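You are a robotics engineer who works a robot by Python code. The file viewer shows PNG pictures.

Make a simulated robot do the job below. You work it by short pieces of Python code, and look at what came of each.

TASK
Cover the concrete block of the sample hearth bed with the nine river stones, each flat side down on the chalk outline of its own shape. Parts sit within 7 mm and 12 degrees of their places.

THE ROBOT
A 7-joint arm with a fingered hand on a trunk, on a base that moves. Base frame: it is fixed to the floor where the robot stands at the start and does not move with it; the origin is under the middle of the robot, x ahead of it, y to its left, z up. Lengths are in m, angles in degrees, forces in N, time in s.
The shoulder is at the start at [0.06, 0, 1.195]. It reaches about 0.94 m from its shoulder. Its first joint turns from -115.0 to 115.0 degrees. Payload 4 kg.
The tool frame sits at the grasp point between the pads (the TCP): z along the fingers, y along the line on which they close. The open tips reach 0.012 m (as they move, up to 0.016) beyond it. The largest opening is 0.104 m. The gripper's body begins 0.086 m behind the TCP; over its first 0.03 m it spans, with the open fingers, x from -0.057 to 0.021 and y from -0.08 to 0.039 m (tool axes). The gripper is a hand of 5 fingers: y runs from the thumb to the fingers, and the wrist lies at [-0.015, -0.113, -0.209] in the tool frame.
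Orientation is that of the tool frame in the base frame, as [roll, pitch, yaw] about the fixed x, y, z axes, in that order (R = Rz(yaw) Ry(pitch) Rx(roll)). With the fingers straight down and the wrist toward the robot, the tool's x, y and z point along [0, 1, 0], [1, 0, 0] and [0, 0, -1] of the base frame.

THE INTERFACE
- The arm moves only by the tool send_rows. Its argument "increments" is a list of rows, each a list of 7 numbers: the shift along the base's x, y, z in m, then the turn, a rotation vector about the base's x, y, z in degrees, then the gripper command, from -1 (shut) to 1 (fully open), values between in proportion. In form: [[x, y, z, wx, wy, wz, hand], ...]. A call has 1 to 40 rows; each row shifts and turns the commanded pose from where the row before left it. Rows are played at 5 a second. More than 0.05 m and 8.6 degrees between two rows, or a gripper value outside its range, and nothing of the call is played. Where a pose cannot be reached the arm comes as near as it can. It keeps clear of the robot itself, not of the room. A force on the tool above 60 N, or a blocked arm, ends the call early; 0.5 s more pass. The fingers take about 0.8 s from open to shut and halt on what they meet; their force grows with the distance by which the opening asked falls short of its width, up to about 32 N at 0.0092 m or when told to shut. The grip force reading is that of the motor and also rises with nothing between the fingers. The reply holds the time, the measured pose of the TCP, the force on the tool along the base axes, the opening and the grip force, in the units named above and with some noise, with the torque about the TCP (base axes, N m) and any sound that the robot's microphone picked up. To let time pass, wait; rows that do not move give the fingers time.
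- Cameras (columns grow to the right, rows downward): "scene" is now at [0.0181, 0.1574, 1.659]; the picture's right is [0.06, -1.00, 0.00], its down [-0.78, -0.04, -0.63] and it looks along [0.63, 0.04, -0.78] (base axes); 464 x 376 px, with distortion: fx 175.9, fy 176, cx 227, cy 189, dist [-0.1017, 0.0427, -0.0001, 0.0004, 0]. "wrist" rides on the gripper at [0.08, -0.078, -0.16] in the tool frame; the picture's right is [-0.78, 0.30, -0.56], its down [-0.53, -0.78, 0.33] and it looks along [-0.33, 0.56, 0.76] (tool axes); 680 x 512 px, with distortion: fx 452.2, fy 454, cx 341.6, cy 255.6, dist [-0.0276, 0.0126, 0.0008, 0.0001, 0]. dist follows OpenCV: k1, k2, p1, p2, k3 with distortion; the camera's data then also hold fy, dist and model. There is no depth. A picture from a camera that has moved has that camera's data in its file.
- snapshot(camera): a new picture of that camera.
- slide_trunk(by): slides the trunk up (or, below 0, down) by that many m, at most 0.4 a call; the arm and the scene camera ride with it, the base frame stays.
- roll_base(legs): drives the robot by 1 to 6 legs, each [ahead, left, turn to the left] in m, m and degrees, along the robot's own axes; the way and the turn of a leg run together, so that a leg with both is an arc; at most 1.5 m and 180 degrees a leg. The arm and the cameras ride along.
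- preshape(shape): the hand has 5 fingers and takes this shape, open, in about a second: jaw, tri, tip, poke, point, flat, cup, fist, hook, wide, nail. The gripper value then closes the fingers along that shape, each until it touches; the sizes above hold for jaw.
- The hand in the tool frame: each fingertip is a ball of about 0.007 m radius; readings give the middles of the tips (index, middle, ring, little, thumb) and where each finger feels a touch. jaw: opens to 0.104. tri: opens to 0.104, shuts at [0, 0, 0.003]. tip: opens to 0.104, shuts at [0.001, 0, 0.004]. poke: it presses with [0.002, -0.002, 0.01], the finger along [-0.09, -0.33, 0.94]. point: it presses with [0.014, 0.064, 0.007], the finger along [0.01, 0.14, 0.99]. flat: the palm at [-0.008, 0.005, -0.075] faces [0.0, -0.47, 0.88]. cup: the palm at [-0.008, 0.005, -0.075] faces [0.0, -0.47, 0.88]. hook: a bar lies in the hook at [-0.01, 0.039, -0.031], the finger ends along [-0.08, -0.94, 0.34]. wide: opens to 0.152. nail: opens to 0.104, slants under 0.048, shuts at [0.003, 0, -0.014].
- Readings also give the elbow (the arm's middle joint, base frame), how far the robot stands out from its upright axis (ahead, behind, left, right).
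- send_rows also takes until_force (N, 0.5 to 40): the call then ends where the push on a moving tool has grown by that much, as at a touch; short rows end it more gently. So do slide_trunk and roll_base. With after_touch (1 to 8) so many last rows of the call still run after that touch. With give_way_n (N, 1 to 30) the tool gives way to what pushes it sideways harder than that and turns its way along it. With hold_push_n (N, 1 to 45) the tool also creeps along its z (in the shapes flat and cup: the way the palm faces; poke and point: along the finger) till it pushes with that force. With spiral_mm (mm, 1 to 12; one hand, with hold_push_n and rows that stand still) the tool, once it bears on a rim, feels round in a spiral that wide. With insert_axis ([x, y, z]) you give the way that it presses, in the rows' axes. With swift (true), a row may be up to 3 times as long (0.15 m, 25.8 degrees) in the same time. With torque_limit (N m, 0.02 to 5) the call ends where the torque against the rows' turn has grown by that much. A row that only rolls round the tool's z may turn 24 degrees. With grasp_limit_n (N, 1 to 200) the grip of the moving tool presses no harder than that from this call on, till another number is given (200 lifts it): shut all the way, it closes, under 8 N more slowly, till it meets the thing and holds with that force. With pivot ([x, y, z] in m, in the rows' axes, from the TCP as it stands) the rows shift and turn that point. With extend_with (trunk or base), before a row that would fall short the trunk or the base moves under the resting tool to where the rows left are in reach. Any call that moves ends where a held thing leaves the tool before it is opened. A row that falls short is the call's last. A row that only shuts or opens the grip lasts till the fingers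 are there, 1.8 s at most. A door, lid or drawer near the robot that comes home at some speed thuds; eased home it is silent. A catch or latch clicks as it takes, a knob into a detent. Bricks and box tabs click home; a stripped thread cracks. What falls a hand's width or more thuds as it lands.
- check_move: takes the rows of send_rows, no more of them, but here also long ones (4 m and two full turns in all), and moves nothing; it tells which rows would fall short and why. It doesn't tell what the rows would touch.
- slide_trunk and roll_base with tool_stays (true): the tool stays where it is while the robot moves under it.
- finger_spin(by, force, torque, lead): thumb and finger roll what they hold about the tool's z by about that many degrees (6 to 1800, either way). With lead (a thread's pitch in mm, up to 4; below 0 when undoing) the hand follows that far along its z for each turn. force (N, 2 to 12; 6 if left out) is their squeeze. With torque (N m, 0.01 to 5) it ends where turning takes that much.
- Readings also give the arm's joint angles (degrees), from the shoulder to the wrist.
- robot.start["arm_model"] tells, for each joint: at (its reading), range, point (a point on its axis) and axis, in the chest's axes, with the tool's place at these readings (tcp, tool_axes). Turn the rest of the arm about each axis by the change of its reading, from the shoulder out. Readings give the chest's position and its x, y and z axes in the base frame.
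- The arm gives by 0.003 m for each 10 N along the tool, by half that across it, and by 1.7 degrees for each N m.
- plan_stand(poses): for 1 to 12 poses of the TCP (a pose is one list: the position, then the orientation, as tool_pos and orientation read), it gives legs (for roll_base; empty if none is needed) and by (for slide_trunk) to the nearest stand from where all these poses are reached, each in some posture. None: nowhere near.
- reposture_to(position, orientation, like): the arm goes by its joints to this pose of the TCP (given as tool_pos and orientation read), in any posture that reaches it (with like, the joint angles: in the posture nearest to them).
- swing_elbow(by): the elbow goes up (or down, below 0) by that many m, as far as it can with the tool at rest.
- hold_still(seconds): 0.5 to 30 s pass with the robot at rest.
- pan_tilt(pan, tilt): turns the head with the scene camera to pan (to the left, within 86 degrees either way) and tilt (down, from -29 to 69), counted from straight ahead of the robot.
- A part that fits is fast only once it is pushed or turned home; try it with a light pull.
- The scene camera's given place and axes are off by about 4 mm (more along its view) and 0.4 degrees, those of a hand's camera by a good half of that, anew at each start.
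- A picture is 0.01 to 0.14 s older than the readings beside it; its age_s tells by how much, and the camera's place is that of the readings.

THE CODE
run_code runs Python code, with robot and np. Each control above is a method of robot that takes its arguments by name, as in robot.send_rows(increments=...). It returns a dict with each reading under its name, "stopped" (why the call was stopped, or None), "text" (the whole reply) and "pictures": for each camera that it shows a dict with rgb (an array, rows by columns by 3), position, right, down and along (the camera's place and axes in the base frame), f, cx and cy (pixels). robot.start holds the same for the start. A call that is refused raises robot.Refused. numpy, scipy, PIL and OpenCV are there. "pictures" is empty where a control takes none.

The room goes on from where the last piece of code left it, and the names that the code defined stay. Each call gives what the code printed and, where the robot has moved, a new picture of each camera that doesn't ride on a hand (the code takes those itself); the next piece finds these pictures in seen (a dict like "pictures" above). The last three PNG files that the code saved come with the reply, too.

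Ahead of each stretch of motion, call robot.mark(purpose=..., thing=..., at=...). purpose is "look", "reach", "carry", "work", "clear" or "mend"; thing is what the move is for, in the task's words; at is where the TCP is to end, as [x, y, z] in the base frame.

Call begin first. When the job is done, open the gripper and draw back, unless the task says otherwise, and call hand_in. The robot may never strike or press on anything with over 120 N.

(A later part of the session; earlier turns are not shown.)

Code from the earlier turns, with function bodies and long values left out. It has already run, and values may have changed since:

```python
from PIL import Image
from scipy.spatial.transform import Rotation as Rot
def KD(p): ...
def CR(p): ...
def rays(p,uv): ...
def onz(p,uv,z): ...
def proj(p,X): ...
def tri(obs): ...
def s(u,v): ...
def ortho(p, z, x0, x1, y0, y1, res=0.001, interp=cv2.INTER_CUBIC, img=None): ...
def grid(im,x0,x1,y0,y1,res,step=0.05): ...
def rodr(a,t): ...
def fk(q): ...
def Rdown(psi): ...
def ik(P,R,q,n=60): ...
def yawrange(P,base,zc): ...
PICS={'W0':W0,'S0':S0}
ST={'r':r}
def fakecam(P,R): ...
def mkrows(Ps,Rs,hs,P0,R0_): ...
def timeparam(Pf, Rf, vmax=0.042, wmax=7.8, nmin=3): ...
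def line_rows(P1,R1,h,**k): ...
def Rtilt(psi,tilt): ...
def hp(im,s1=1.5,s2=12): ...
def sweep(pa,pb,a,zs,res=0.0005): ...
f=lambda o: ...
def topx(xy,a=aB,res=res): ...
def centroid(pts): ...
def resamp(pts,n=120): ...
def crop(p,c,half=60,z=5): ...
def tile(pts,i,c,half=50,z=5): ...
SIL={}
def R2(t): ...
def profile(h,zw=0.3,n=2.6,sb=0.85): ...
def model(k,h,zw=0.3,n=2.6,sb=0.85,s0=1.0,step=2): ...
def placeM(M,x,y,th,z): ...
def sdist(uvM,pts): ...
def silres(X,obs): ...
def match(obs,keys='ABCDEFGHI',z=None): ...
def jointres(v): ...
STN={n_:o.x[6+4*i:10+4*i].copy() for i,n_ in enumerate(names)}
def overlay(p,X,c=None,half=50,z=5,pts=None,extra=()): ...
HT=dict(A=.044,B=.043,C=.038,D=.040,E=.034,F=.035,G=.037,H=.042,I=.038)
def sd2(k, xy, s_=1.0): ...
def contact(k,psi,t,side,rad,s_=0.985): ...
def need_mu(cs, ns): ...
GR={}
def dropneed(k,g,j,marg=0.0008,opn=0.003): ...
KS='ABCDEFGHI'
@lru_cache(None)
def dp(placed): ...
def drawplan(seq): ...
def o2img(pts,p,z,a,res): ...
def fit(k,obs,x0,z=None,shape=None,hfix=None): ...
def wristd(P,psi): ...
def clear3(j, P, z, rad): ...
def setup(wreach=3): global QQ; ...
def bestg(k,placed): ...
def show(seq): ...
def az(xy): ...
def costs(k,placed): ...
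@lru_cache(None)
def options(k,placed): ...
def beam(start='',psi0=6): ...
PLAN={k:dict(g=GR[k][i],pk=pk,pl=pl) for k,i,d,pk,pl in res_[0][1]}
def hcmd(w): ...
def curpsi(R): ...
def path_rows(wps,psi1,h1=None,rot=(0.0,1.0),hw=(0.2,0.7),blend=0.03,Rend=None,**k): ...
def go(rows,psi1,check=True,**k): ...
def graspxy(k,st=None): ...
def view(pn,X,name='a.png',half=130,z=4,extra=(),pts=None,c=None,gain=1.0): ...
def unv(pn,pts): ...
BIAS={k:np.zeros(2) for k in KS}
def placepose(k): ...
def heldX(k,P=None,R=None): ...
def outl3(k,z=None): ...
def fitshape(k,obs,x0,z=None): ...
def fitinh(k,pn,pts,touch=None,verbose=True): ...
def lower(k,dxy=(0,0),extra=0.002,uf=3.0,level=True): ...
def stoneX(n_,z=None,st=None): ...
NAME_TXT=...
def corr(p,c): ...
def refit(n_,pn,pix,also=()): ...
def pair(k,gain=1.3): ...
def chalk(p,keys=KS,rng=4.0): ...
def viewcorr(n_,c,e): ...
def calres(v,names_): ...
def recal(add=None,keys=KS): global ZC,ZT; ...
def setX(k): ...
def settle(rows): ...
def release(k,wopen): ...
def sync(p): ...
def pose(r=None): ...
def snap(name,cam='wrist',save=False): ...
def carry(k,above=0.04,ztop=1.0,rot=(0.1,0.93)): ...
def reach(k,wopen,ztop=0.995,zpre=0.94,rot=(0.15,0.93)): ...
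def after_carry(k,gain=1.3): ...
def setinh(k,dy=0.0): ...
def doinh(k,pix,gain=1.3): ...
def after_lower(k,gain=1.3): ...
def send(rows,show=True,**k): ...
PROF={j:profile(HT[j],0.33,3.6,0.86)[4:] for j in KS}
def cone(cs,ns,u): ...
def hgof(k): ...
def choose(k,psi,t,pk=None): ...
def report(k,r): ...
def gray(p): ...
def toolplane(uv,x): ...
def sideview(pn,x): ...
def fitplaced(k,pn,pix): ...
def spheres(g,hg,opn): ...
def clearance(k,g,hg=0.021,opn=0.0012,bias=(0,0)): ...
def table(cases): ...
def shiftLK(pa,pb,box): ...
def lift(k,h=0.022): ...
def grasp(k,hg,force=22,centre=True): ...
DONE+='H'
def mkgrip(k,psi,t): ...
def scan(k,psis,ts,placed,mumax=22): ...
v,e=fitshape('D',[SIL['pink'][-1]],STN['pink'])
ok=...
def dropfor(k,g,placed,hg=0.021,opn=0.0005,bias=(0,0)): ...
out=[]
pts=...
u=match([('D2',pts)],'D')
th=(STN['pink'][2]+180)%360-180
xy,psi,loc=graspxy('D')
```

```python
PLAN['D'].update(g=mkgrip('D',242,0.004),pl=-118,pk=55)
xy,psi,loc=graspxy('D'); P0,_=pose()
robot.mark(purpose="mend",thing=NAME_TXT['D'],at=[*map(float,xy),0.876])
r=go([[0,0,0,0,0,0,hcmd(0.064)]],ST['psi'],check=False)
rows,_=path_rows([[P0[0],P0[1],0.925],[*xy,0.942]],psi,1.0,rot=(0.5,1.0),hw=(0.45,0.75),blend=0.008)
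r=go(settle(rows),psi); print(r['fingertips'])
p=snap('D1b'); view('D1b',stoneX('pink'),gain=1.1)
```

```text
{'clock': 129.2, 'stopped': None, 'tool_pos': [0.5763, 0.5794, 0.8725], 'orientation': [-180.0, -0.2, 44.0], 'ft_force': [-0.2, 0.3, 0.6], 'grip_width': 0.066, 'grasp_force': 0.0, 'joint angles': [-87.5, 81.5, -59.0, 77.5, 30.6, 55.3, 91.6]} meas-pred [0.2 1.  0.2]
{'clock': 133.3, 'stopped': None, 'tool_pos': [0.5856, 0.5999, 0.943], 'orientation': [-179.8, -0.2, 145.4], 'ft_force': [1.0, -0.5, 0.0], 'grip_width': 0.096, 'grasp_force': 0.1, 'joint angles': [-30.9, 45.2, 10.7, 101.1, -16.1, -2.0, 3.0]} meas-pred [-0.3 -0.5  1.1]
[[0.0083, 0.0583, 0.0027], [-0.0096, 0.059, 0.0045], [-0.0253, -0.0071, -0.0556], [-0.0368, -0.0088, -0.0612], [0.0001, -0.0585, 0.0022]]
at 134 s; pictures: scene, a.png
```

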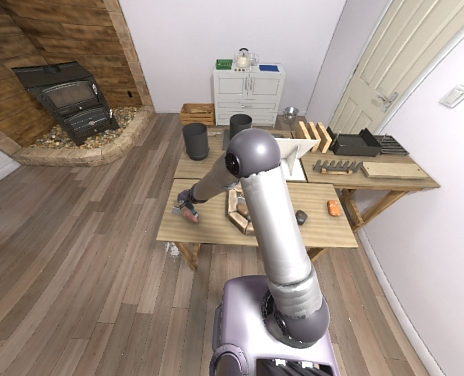

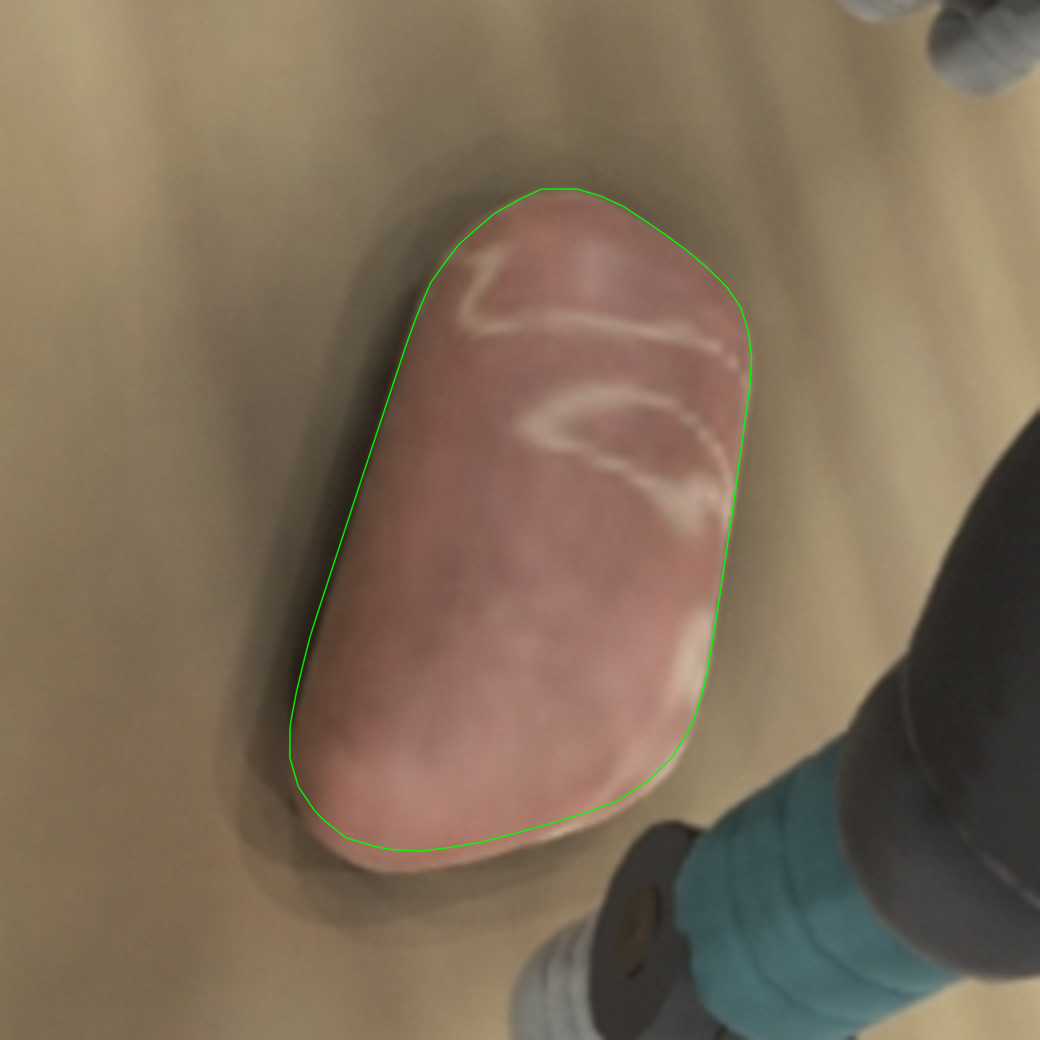

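```python
pts=refit('pink','D1b',[(560,190),(600,196),(650,225),(705,263),(740,305),(751,360),(742,450),(727,560),(712,660),(695,735),(670,780),(625,812),(540,843),(460,863),(390,872),(345,857),(308,822),(291,770),(295,700),(322,605),(360,485),(400,365),(428,285),(465,235),(510,203)])
view('D1b',stoneX('pink'),'c.png',pts=pts,gain=1.1,z=3)
ok=grasp('D',0.020,force=26)
if ok: ok=lift('D')
print(ok)
Image.fromarray(np.hstack([(255*(crop(PICS[n_],(315,335),140,3)/255.)**0.8).astype(np.uint8) for n_ in (['D2','DL'] if 'DL' in PICS else ['D2'])])).save('b.png')
```

```text
pink [0.5901, 0.5992, -185.9817, 0.0386, 0.4148, 4.3211, 1.0279] 0.57 moved [-0.2 -1.2] 0.9
gaps 7.1 7.7 shift 0.0
{'clock': 137.1, 'stopped': None, 'tool_pos': [0.5849, 0.5994, 0.8762], 'orientation': [-179.6, -0.3, 145.7], 'ft_force': [-1.2, 0.3, 0.5], 'grip_width': 0.0861, 'grasp_force': 25.6, 'joint angles': [-32.9, 54.4, 7.7, 98.8, -15.8, -9.0, 2.2]} meas-pred [-0.4  0.2  1.2]
tips [[0.0092, 0.0496, 0.0041], [-0.0091, 0.0488, 0.0035], [0.0003, -0.0489, 0.0045]] touch [[0.0073, 0.0446, 0.0053], [-0.0079, 0.0439, 0.0047], [0.0008, -0.0434, 0.0031]]  (h -20, v 12) (h 13, v 13) (h 5, v -14)
width 0.0877 planned 0.0864 dy 0.0004 grip height 0.0206
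{'clock': 138.2, 'stopped': None, 'tool_pos': [0.5852, 0.5996, 0.8975], 'orientation': [-179.6, -0.4, 145.7], 'ft_force': [-0.8, 0.7, -3.3], 'grip_width': 0.0852, 'grasp_force': 25.9, 'joint angles': [-32.2, 51.4, 8.7, 99.8, -16.0, -6.9, 2.3]} meas-pred [-0.8 -0.1 -0.6]
tips [[0.0092, 0.0496, 0.0041], [-0.0091, 0.048, 0.0041], [-0.0005, -0.048, 0.0038]] touch [[0.0086, 0.0455, 0.0051], [-0.0073, 0.0446, 0.0048], [0.0011, -0.0436, 0.0031]]  (h -8, v 13) (h 27, v 10) (h 19, v -8)
span change -1.3
True
at 138 s; pictures: scene, c.png, b.png
```

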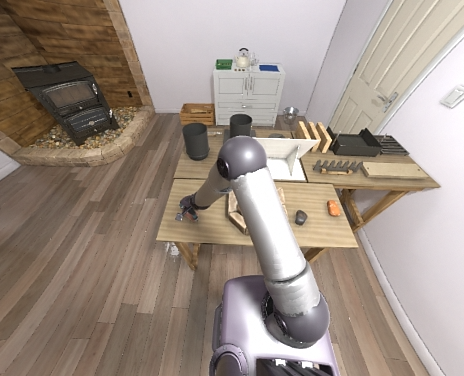

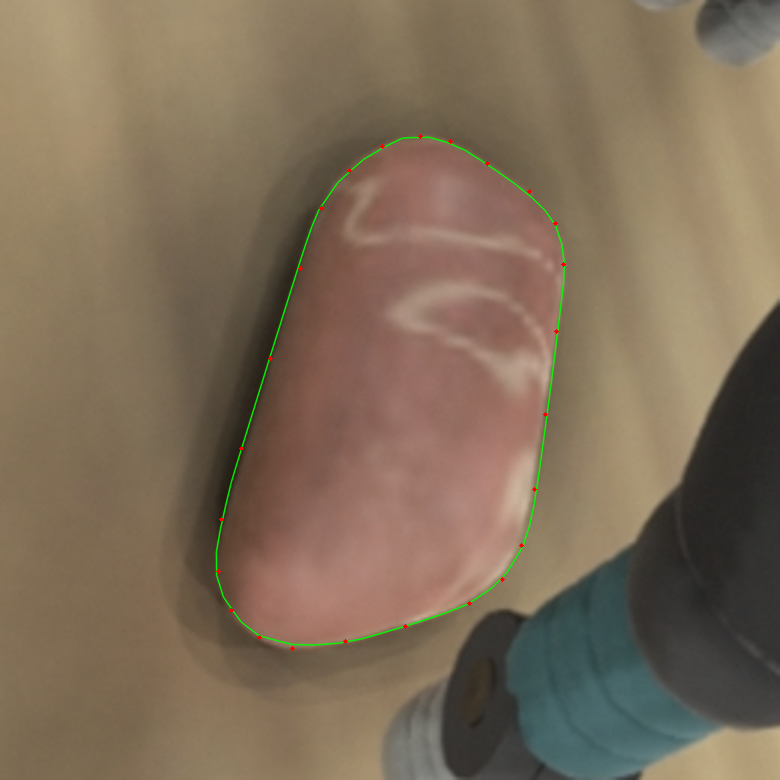

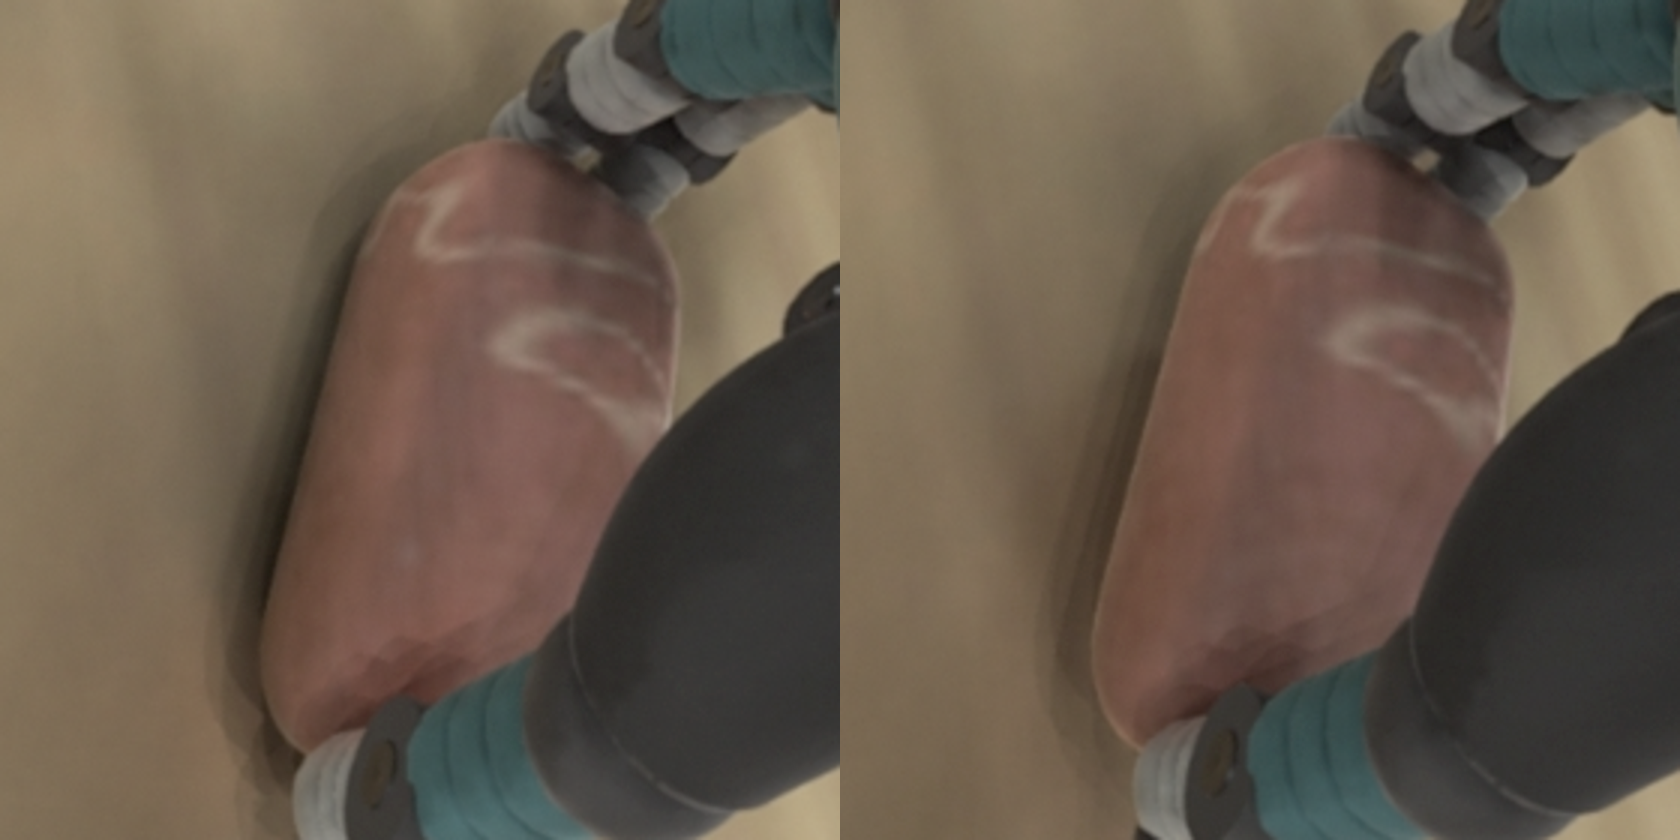

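```python
r=carry('D',above=0.043,ztop=0.995,rot=(0.1,0.93))
if r and r['stopped'] is None:
    report('D',r); snap('D3'); pair('D')
    view('D3',heldX('D'),extra=[outl3('D')]+[setX(k) for k in 'ABEH'],half=200,z=3,gain=1.2,c=(270,310))
```

```text
26
{'clock': 144.0, 'stopped': None, 'tool_pos': [0.6964, 0.3397, 0.9699], 'orientation': [179.3, 0.0, -28.0], 'ft_force': [0.4, 0.0, -3.4], 'grip_width': 0.0851, 'grasp_force': 26.2, 'joint angles': [-52.4, 77.1, -67.4, 68.4, 35.0, 91.3, 117.8]} meas-pred [ 0.3 -0.5  0.6]
tips [[0.0092, 0.0496, 0.0041], [-0.0091, 0.048, 0.0041], [0.0019, -0.0482, 0.0051]] touch [[0.0085, 0.0448, 0.0047], [-0.0076, 0.0428, 0.0044], [0.0022, -0.0443, 0.0038]]  (h -8, v 7) (h 16, v 3) (h 4, v -18)
at 144 s; pictures: scene, b.png, a.png
```

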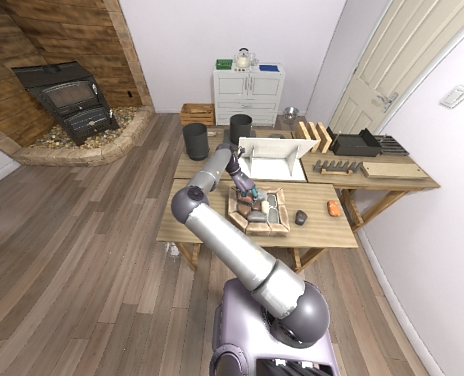

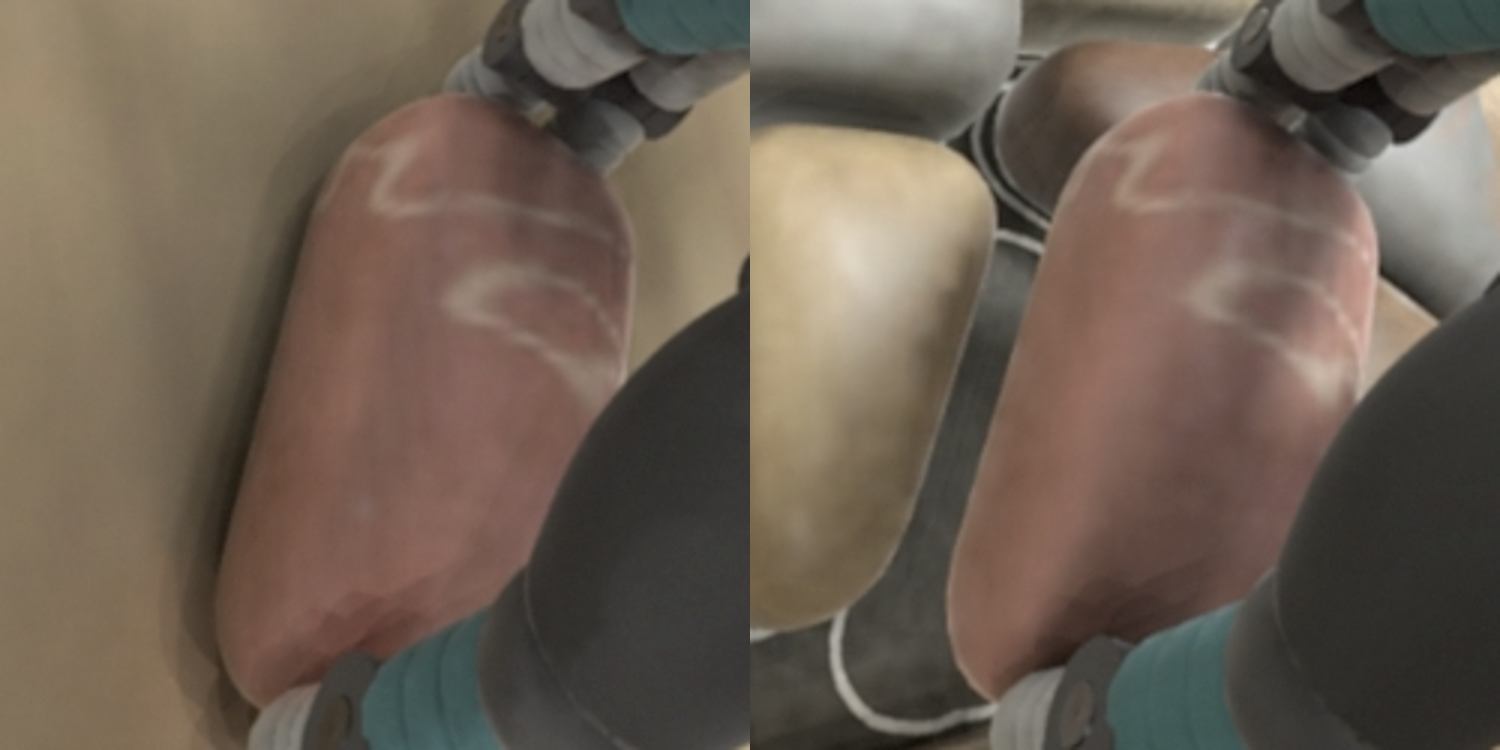

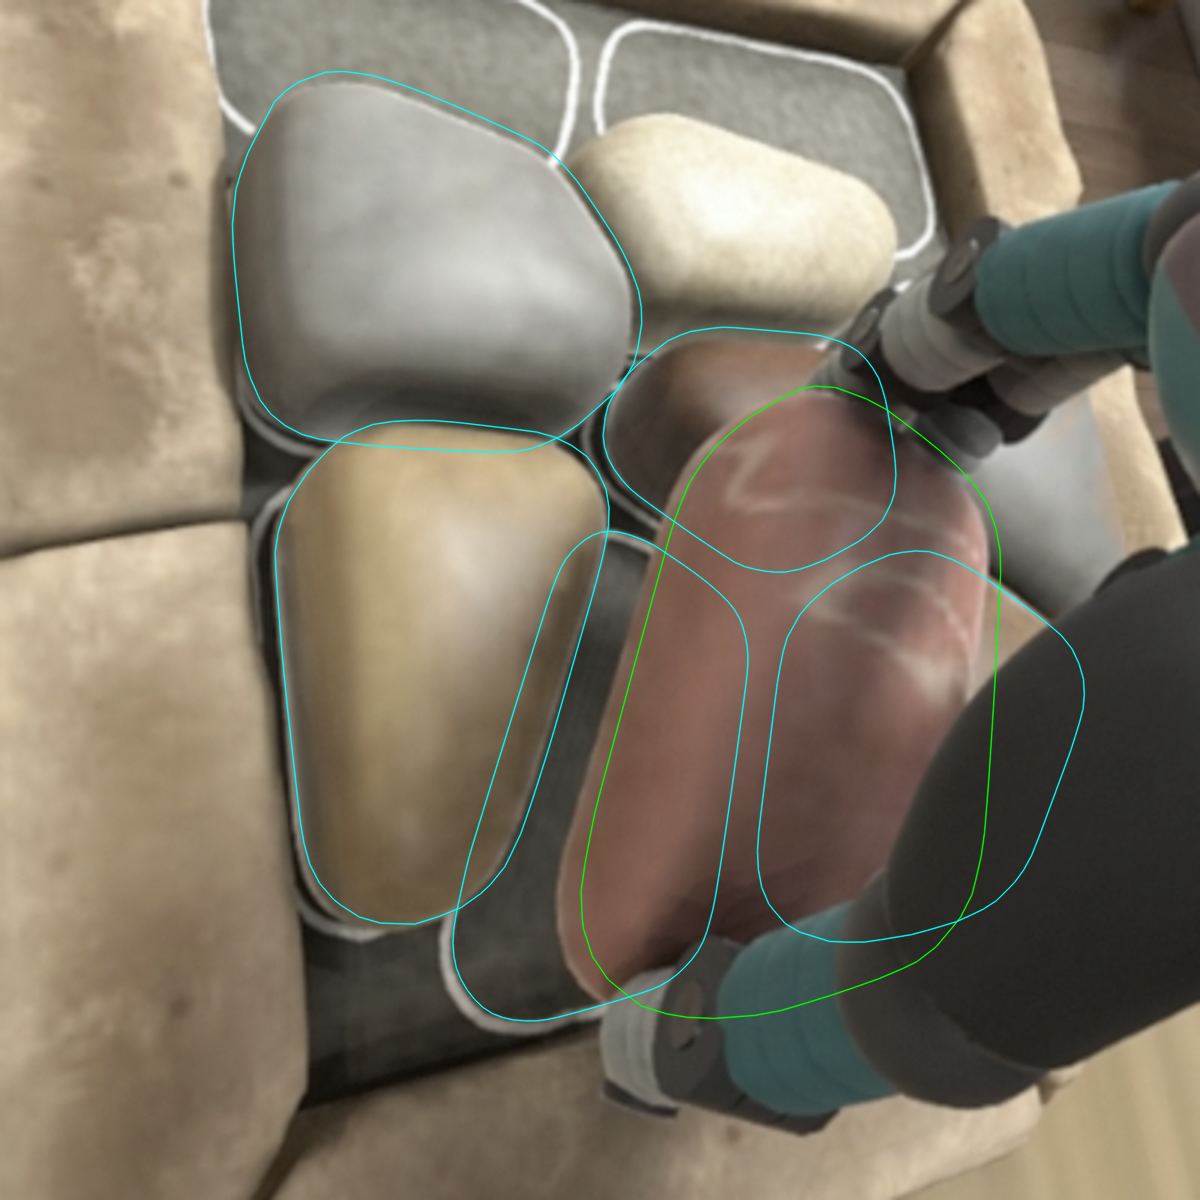

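```python
recal('D3','CGD')
pts=unv('D3',[(815,388),(770,403),(725,432),(692,467),(668,515),(648,580),(620,680),(590,780),(566,860),(558,910),(566,960),(597,1000),(860,398),(955,465),(980,505),(989,555),(984,620),(973,690)])
v=fitinh('D','D3',pts,ST['r']['touch']); STN['pink'][3]=v[6]
P,R,psi=placepose('D'); print(P,Rot.from_matrix(R).as_euler('xyz',degrees=True).round(1),round(psi,1),'now',pose()[0])
view('D3',heldX('D'),extra=[outl3(k) for k in 'DCG']+[setX(k) for k in 'ABEF'],half=200,z=3,gain=1.2,c=(270,310),pts=pts)
```

```text
cal D3 40 0.13 [-0.58  0.68  1.03] [-0.23  0.01  0.01] 0.9034 view err [-0.81 -0.5  -0.08] [-0.    0.03  0.02] map shift [0.11 0.05]
in hand change mm [ 2.  -1.2 -0.5] deg [-0.6 -2.   1. ] h 0.0382 rms 1.46 touch [-0.2 -1.  -0.8]
[0.69367489 0.34052649 0.92672631] [-179.1   -2.1  -27.2] -117.2 now [0.69600672 0.34034899 0.97076622]
at 144 s; pictures: a.png
```

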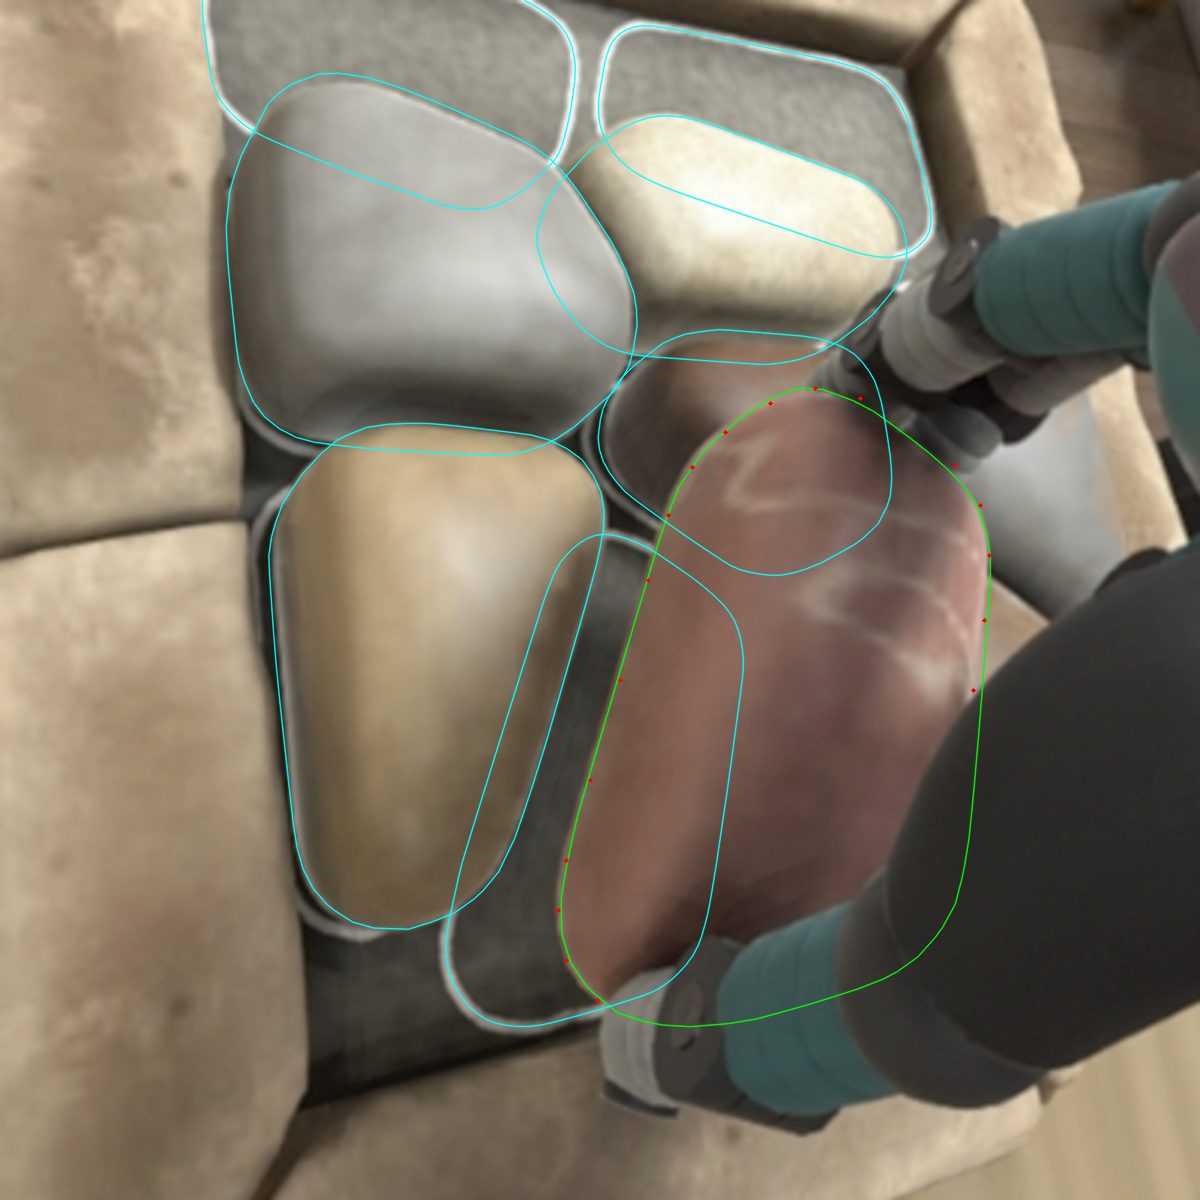

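```python
BIAS['D']=np.array([-0.0010,-0.0005])
def lower2(k,hfast,hmin,uf=2.5):
    P,R,psi=placepose(k); P0,_=pose()
    rows,_=path_rows([[P[0],P[1],P0[2]-0.004],P+[0,0,hfast]],psi,None,rot=(0,0.4),blend=0.004,Rend=R,vmax=0.007)
    n=int(round((hfast-hmin)/0.002)); rows+=[[0,0,-0.002,0,0,0,ST['h']]]*n
    print('target',P.round(4),round(psi,1),len(rows)); r=go(rows,psi,until_force=uf); print('base over concrete',round((pose()[0][2]-P[2])*1000,1)); return r
r=lower2('D',0.018,0.006); report('D',r); snap('D4')
view('D4',heldX('D'),extra=[outl3('D')]+[setX(k) for k in 'ABE'],half=170,z=3,gain=1.2,c=(300,320))
```

```text
target [0.6927 0.34   0.9267] -117.2 12
{'clock': 146.3, 'stopped': "stopped in row 9: the force on the tool changed by as much as was asked; the commanded pose now lies on the row's line, as far along as the tool got", 'tool_pos': [0.6926, 0.3402, 0.9459], 'orientation': [-178.6, -2.1, -27.5], 'ft_force': [-0.4, -0.2, -2.8], 'grip_width': 0.0853, 'grasp_force': 26.0, 'joint angles': [-54.3, 78.2, -66.3, 72.1, 36.9, 85.5, 119.0]} meas-pred [-0.2  0.5 12.7]
base over concrete 18.7
tips [[0.0092, 0.0496, 0.0041], [-0.0091, 0.048, 0.0041], [-0.0007, -0.0479, 0.0036]] touch [[0.0086, 0.0449, 0.005], [-0.008, 0.0437, 0.0051], [-0.0001, -0.0443, 0.0042]]  (h -7, v 10) (h 14, v 12) (h 9, v 9)
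at 146 s; pictures: scene, a.png
```

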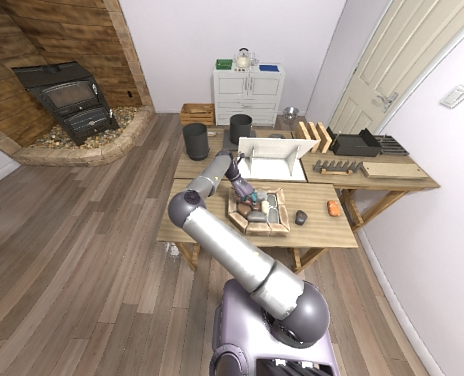

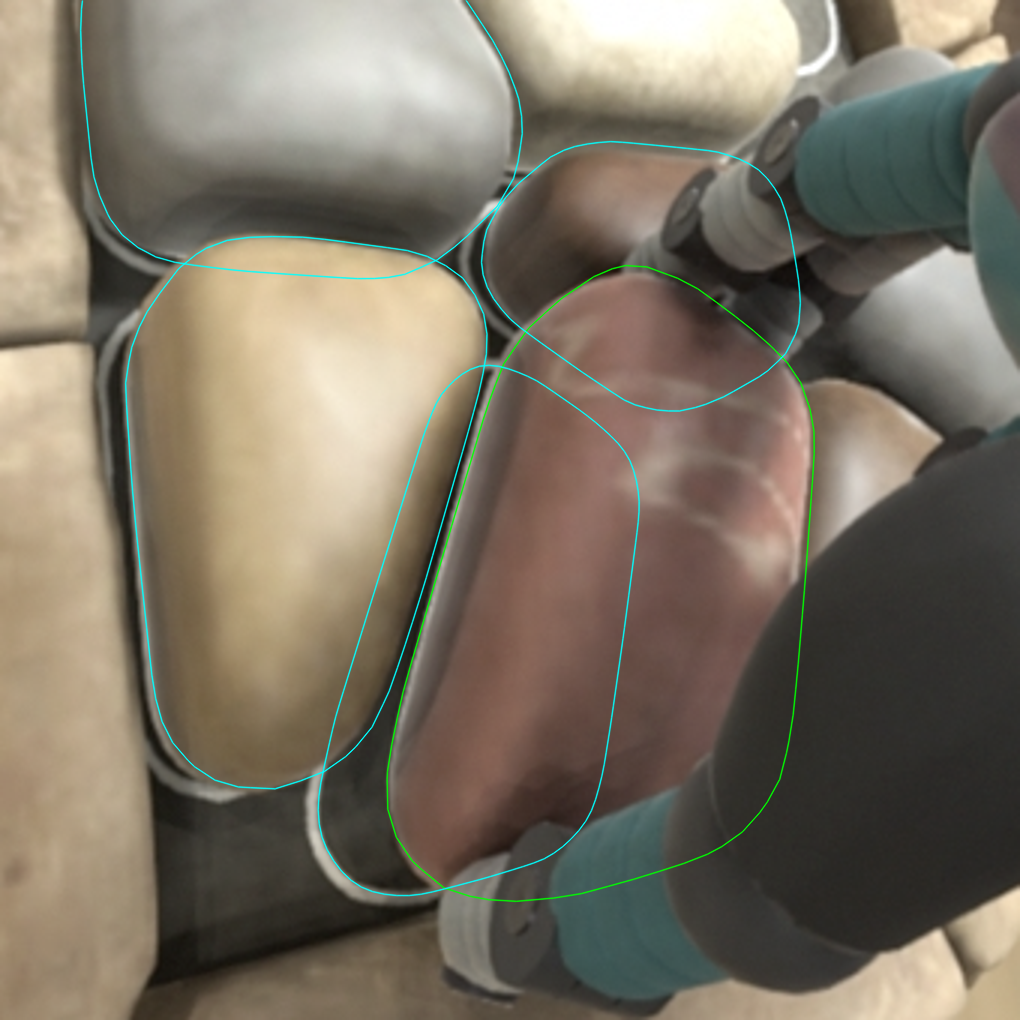

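```python
r=release('D',0.093); DONE+='D'; print(r['text'][-300:])
view('D5',setX('D'),extra=[outl3('D')]+[setX(k) for k in 'ABE'],half=170,z=3,gain=1.2,c=(300,320))
```

```text
{'clock': 147.7, 'stopped': None, 'tool_pos': [0.6931, 0.3406, 0.9461], 'orientation': [-178.6, -2.1, -27.4], 'ft_force': [1.8, 1.6, 3.1], 'grip_width': 0.0944, 'grasp_force': 0.0, 'joint angles': [-54.3, 78.1, -66.2, 72.1, 36.9, 85.5, 118.9]} meas-pred [0.4 0.6 0.2]
[[0.0097, 0.0546, 0.004], [-0.0085, 0.0531, 0.0038], [0.0009, -0.0538, 0.0028]] [None, [-0.0062, 0.0565, 0.0103], None, None, None]
.0, -160.0]
trunk travel left (down, up): [-0.775, 0.215]
robot x, y, heading: [0.1621, 0.1802, 6.1]
stands out: [0.636, 0.276, 0.358, 0.276]
chest position: [0.1642, 0.1785, 1.1951]
chest axes: [[0.9944, 0.1059, -0.0017], [-0.1059, 0.9944, -0.002], [0.0015, 0.0022, 1.0]]
head pan, tilt: [3.3, 51.1]
at 148 s; pictures: scene, a.png
```

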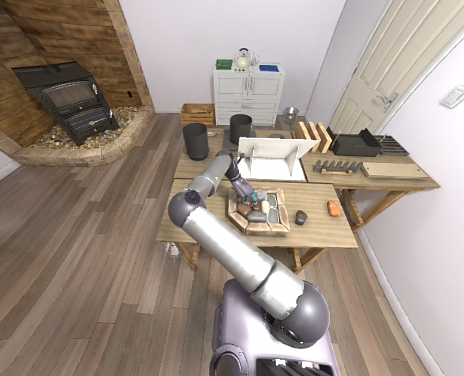

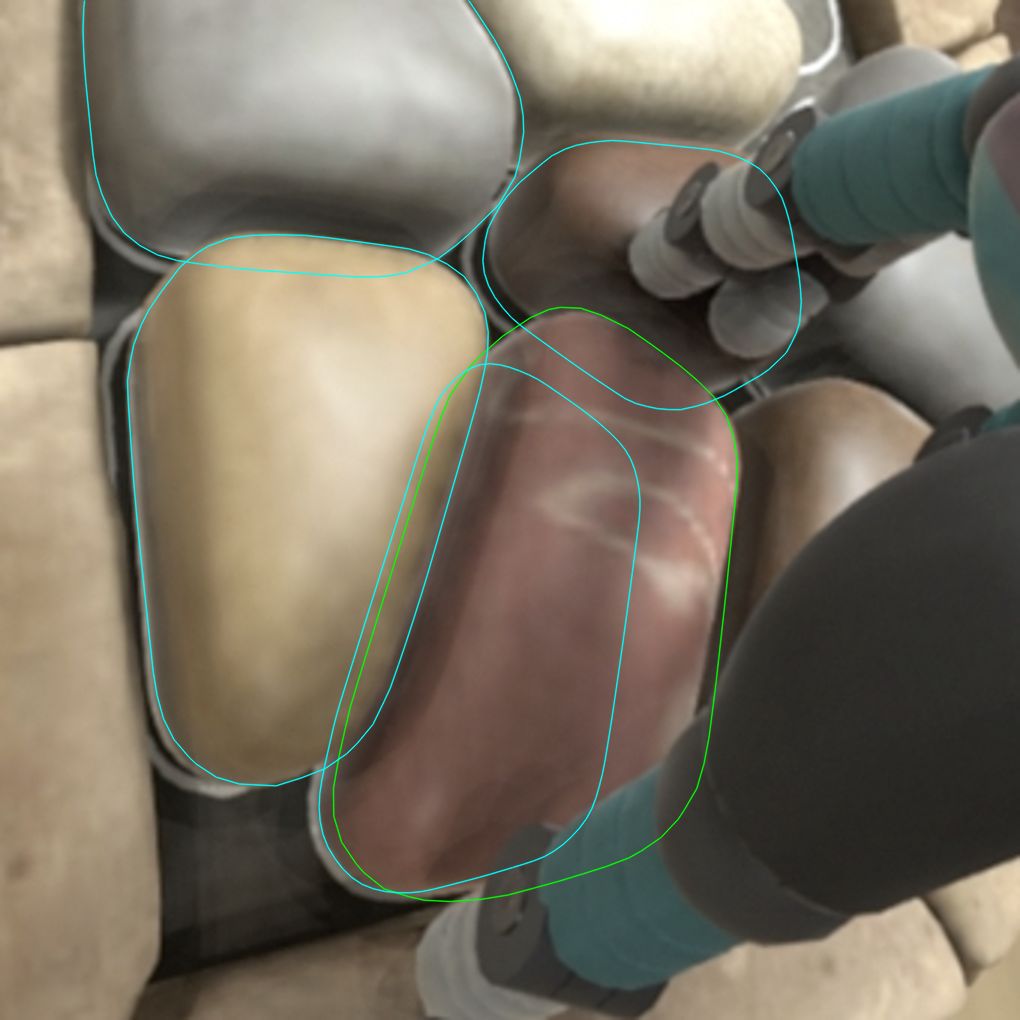

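```python
STN['orange'][1]+=0.002
PLAN['G'].update(g=mkgrip('G',4,0.0),pl=4,pk=9); g=PLAN['G']['g']; print(g['mu'],g['dev'],g['w'],g['l'])
r=reach('G',0.102,ztop=1.005,zpre=0.942,rot=(0.1,0.93))
if r: print(r['fingertips']); p=snap('G1'); view('G1',stoneX('orange'),gain=1.0)
```

```text
3.9 [ 2.  9. 17.] 0.09059424938339158 (np.float64(0.051277580572229114), np.float64(0.05574400494020105), np.float64(0.05348933268212388))
20 [ 0.7576222  -0.14233308] 8.707846488051798
{'clock': 153.0, 'stopped': None, 'tool_pos': [0.7567, -0.1432, 0.9393], 'orientation': [-179.7, -0.1, 98.6], 'ft_force': [0.3, 0.3, -0.3], 'grip_width': 0.1016, 'grasp_force': 0.0, 'joint angles': [66.3, 62.8, 34.6, 74.7, 0.0, 25.5, -57.3]} meas-pred [-1.2 -0.4 -2.5]
[[0.0087, 0.0587, 0.003], [-0.0084, 0.0594, 0.0039], [-0.0248, -0.0071, -0.0548], [-0.0366, -0.0074, -0.0617], [-0.0001, -0.0592, 0.0026]]
at 153 s; pictures: scene, a.png
```

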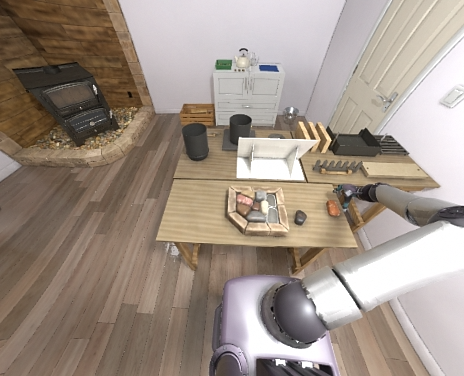

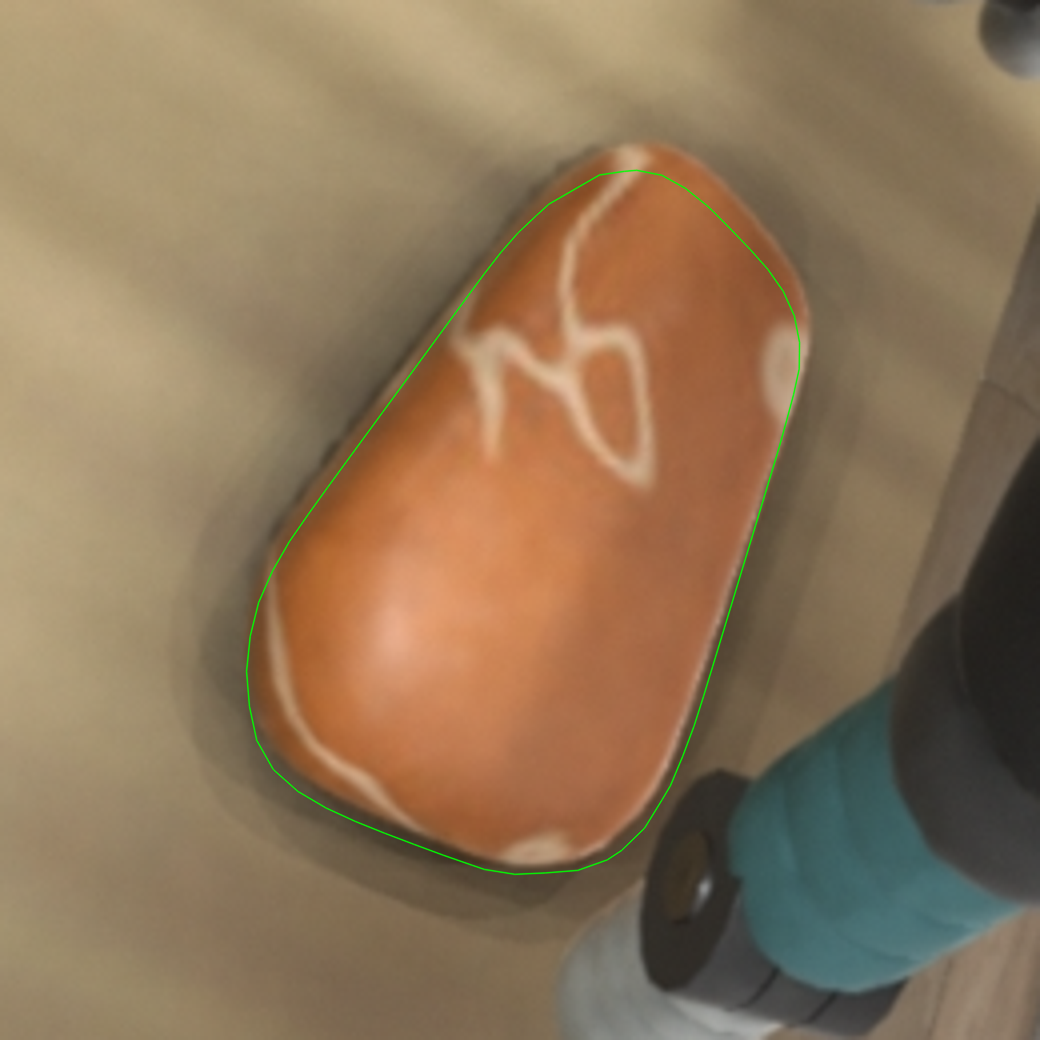

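```python
pts=refit('orange','G1',[(640,142),(685,153),(730,192),(775,245),(803,295),(808,345),(790,420),(755,525),(720,635),(685,735),(660,795),(625,835),(575,860),(520,865),(460,850),(380,815),(305,778),(268,740),(252,690),(255,625),(272,555),(320,480),(400,375),(470,280),(535,205),(590,160)])
print(fit('G',[('G1',pts)],STN['orange']+[0,0,180,0]))
view('G1',stoneX('orange'),'c.png',pts=pts,gain=1.0,z=3)
ok=grasp('G',0.020,force=28)
if ok: ok=lift('G')
print(ok)
if ok:
    r=carry('G',above=0.04,ztop=0.995,rot=(0.1,0.9))
    if r and r['stopped'] is None:
        report('G',r); snap('G3'); pair('G',1.0); view('G3',heldX('G'),extra=[outl3(k) for k in 'GC']+[setX(k) for k in 'FI'],half=200,z=3,gain=1.1,c=(270,310))
else: view('G2',stoneX('orange'),half=170,z=3)
```

```text
orange [0.7581, -0.1415, 3.9561, 0.0361, 0.4487, 3.5799, 1.0276] 0.7 moved [2.1 1. ] -0.8
(array([ 7.59055560e-01, -1.40599374e-01,  1.84971196e+02,  4.49741066e-02]), np.float64(5.5397344157712345))
gaps 4.6 6.3 shift 0.0
{'clock': 155.6, 'stopped': None, 'tool_pos': [0.7593, -0.142, 0.8762], 'orientation': [179.7, -0.3, 98.2], 'ft_force': [1.8, -0.8, 2.2], 'grip_width': 0.094, 'grasp_force': 27.8, 'joint angles': [65.8, 70.9, 34.6, 72.2, -1.0, 20.5, -60.1]} meas-pred [-0.5 -0.3  1.3]
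tips [[0.0074, 0.0513, 0.0054], [-0.0095, 0.0492, 0.0039], [0.0006, -0.0513, 0.0041]] touch [[0.0076, 0.0459, 0.0012], [-0.0077, 0.0449, 0.0054], [-0.0003, -0.0463, 0.0019]]  (h 2, v -37) (h 22, v 17) (h -10, v -23)
width 0.0917 planned 0.0906 dy -0.0004 grip height 0.0206
{'clock': 156.7, 'stopped': None, 'tool_pos': [0.7586, -0.1421, 0.8954], 'orientation': [179.8, -0.3, 98.2], 'ft_force': [-0.2, 0.4, -4.4], 'grip_width': 0.0917, 'grasp_force': 28.3, 'joint angles': [65.9, 68.2, 34.6, 73.3, -0.7, 21.7, -59.1]} meas-pred [-0.3 -0.4 -1.7]
tips [[0.0099, 0.0512, 0.0047], [-0.0095, 0.0492, 0.0039], [-0.0004, -0.0504, 0.0044]] touch [[0.0075, 0.0472, 0.005], [-0.0068, 0.0449, 0.0051], [-0.0003, -0.0442, 0.0026]]  (h -30, v 3) (h 32, v 13) (h 0, v -16)
span change -1.0
True
13
{'clock': 160.7, 'stopped': None, 'tool_pos': [0.6394, 0.193, 0.969], 'orientation': [-179.6, 0.0, 93.9], 'ft_force': [0.6, -0.1, -3.3], 'grip_width': 0.0914, 'grasp_force': 28.3, 'joint angles': [27.5, 30.9, 21.3, 127.9, 18.8, -14.3, -30.1]} meas-pred [0.5 0.9 1.4]
tips [[0.0078, 0.0511, 0.005], [-0.0095, 0.0492, 0.0039], [0.0015, -0.0498, 0.0033]] touch [[0.008, 0.0471, 0.0063], [-0.0076, 0.0453, 0.0044], [0.0003, -0.0455, 0.0041]]  (h 2, v 17) (h 25, v 6) (h -15, v 10)
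at 161 s; pictures: scene, c.png, b.png, a.png
```

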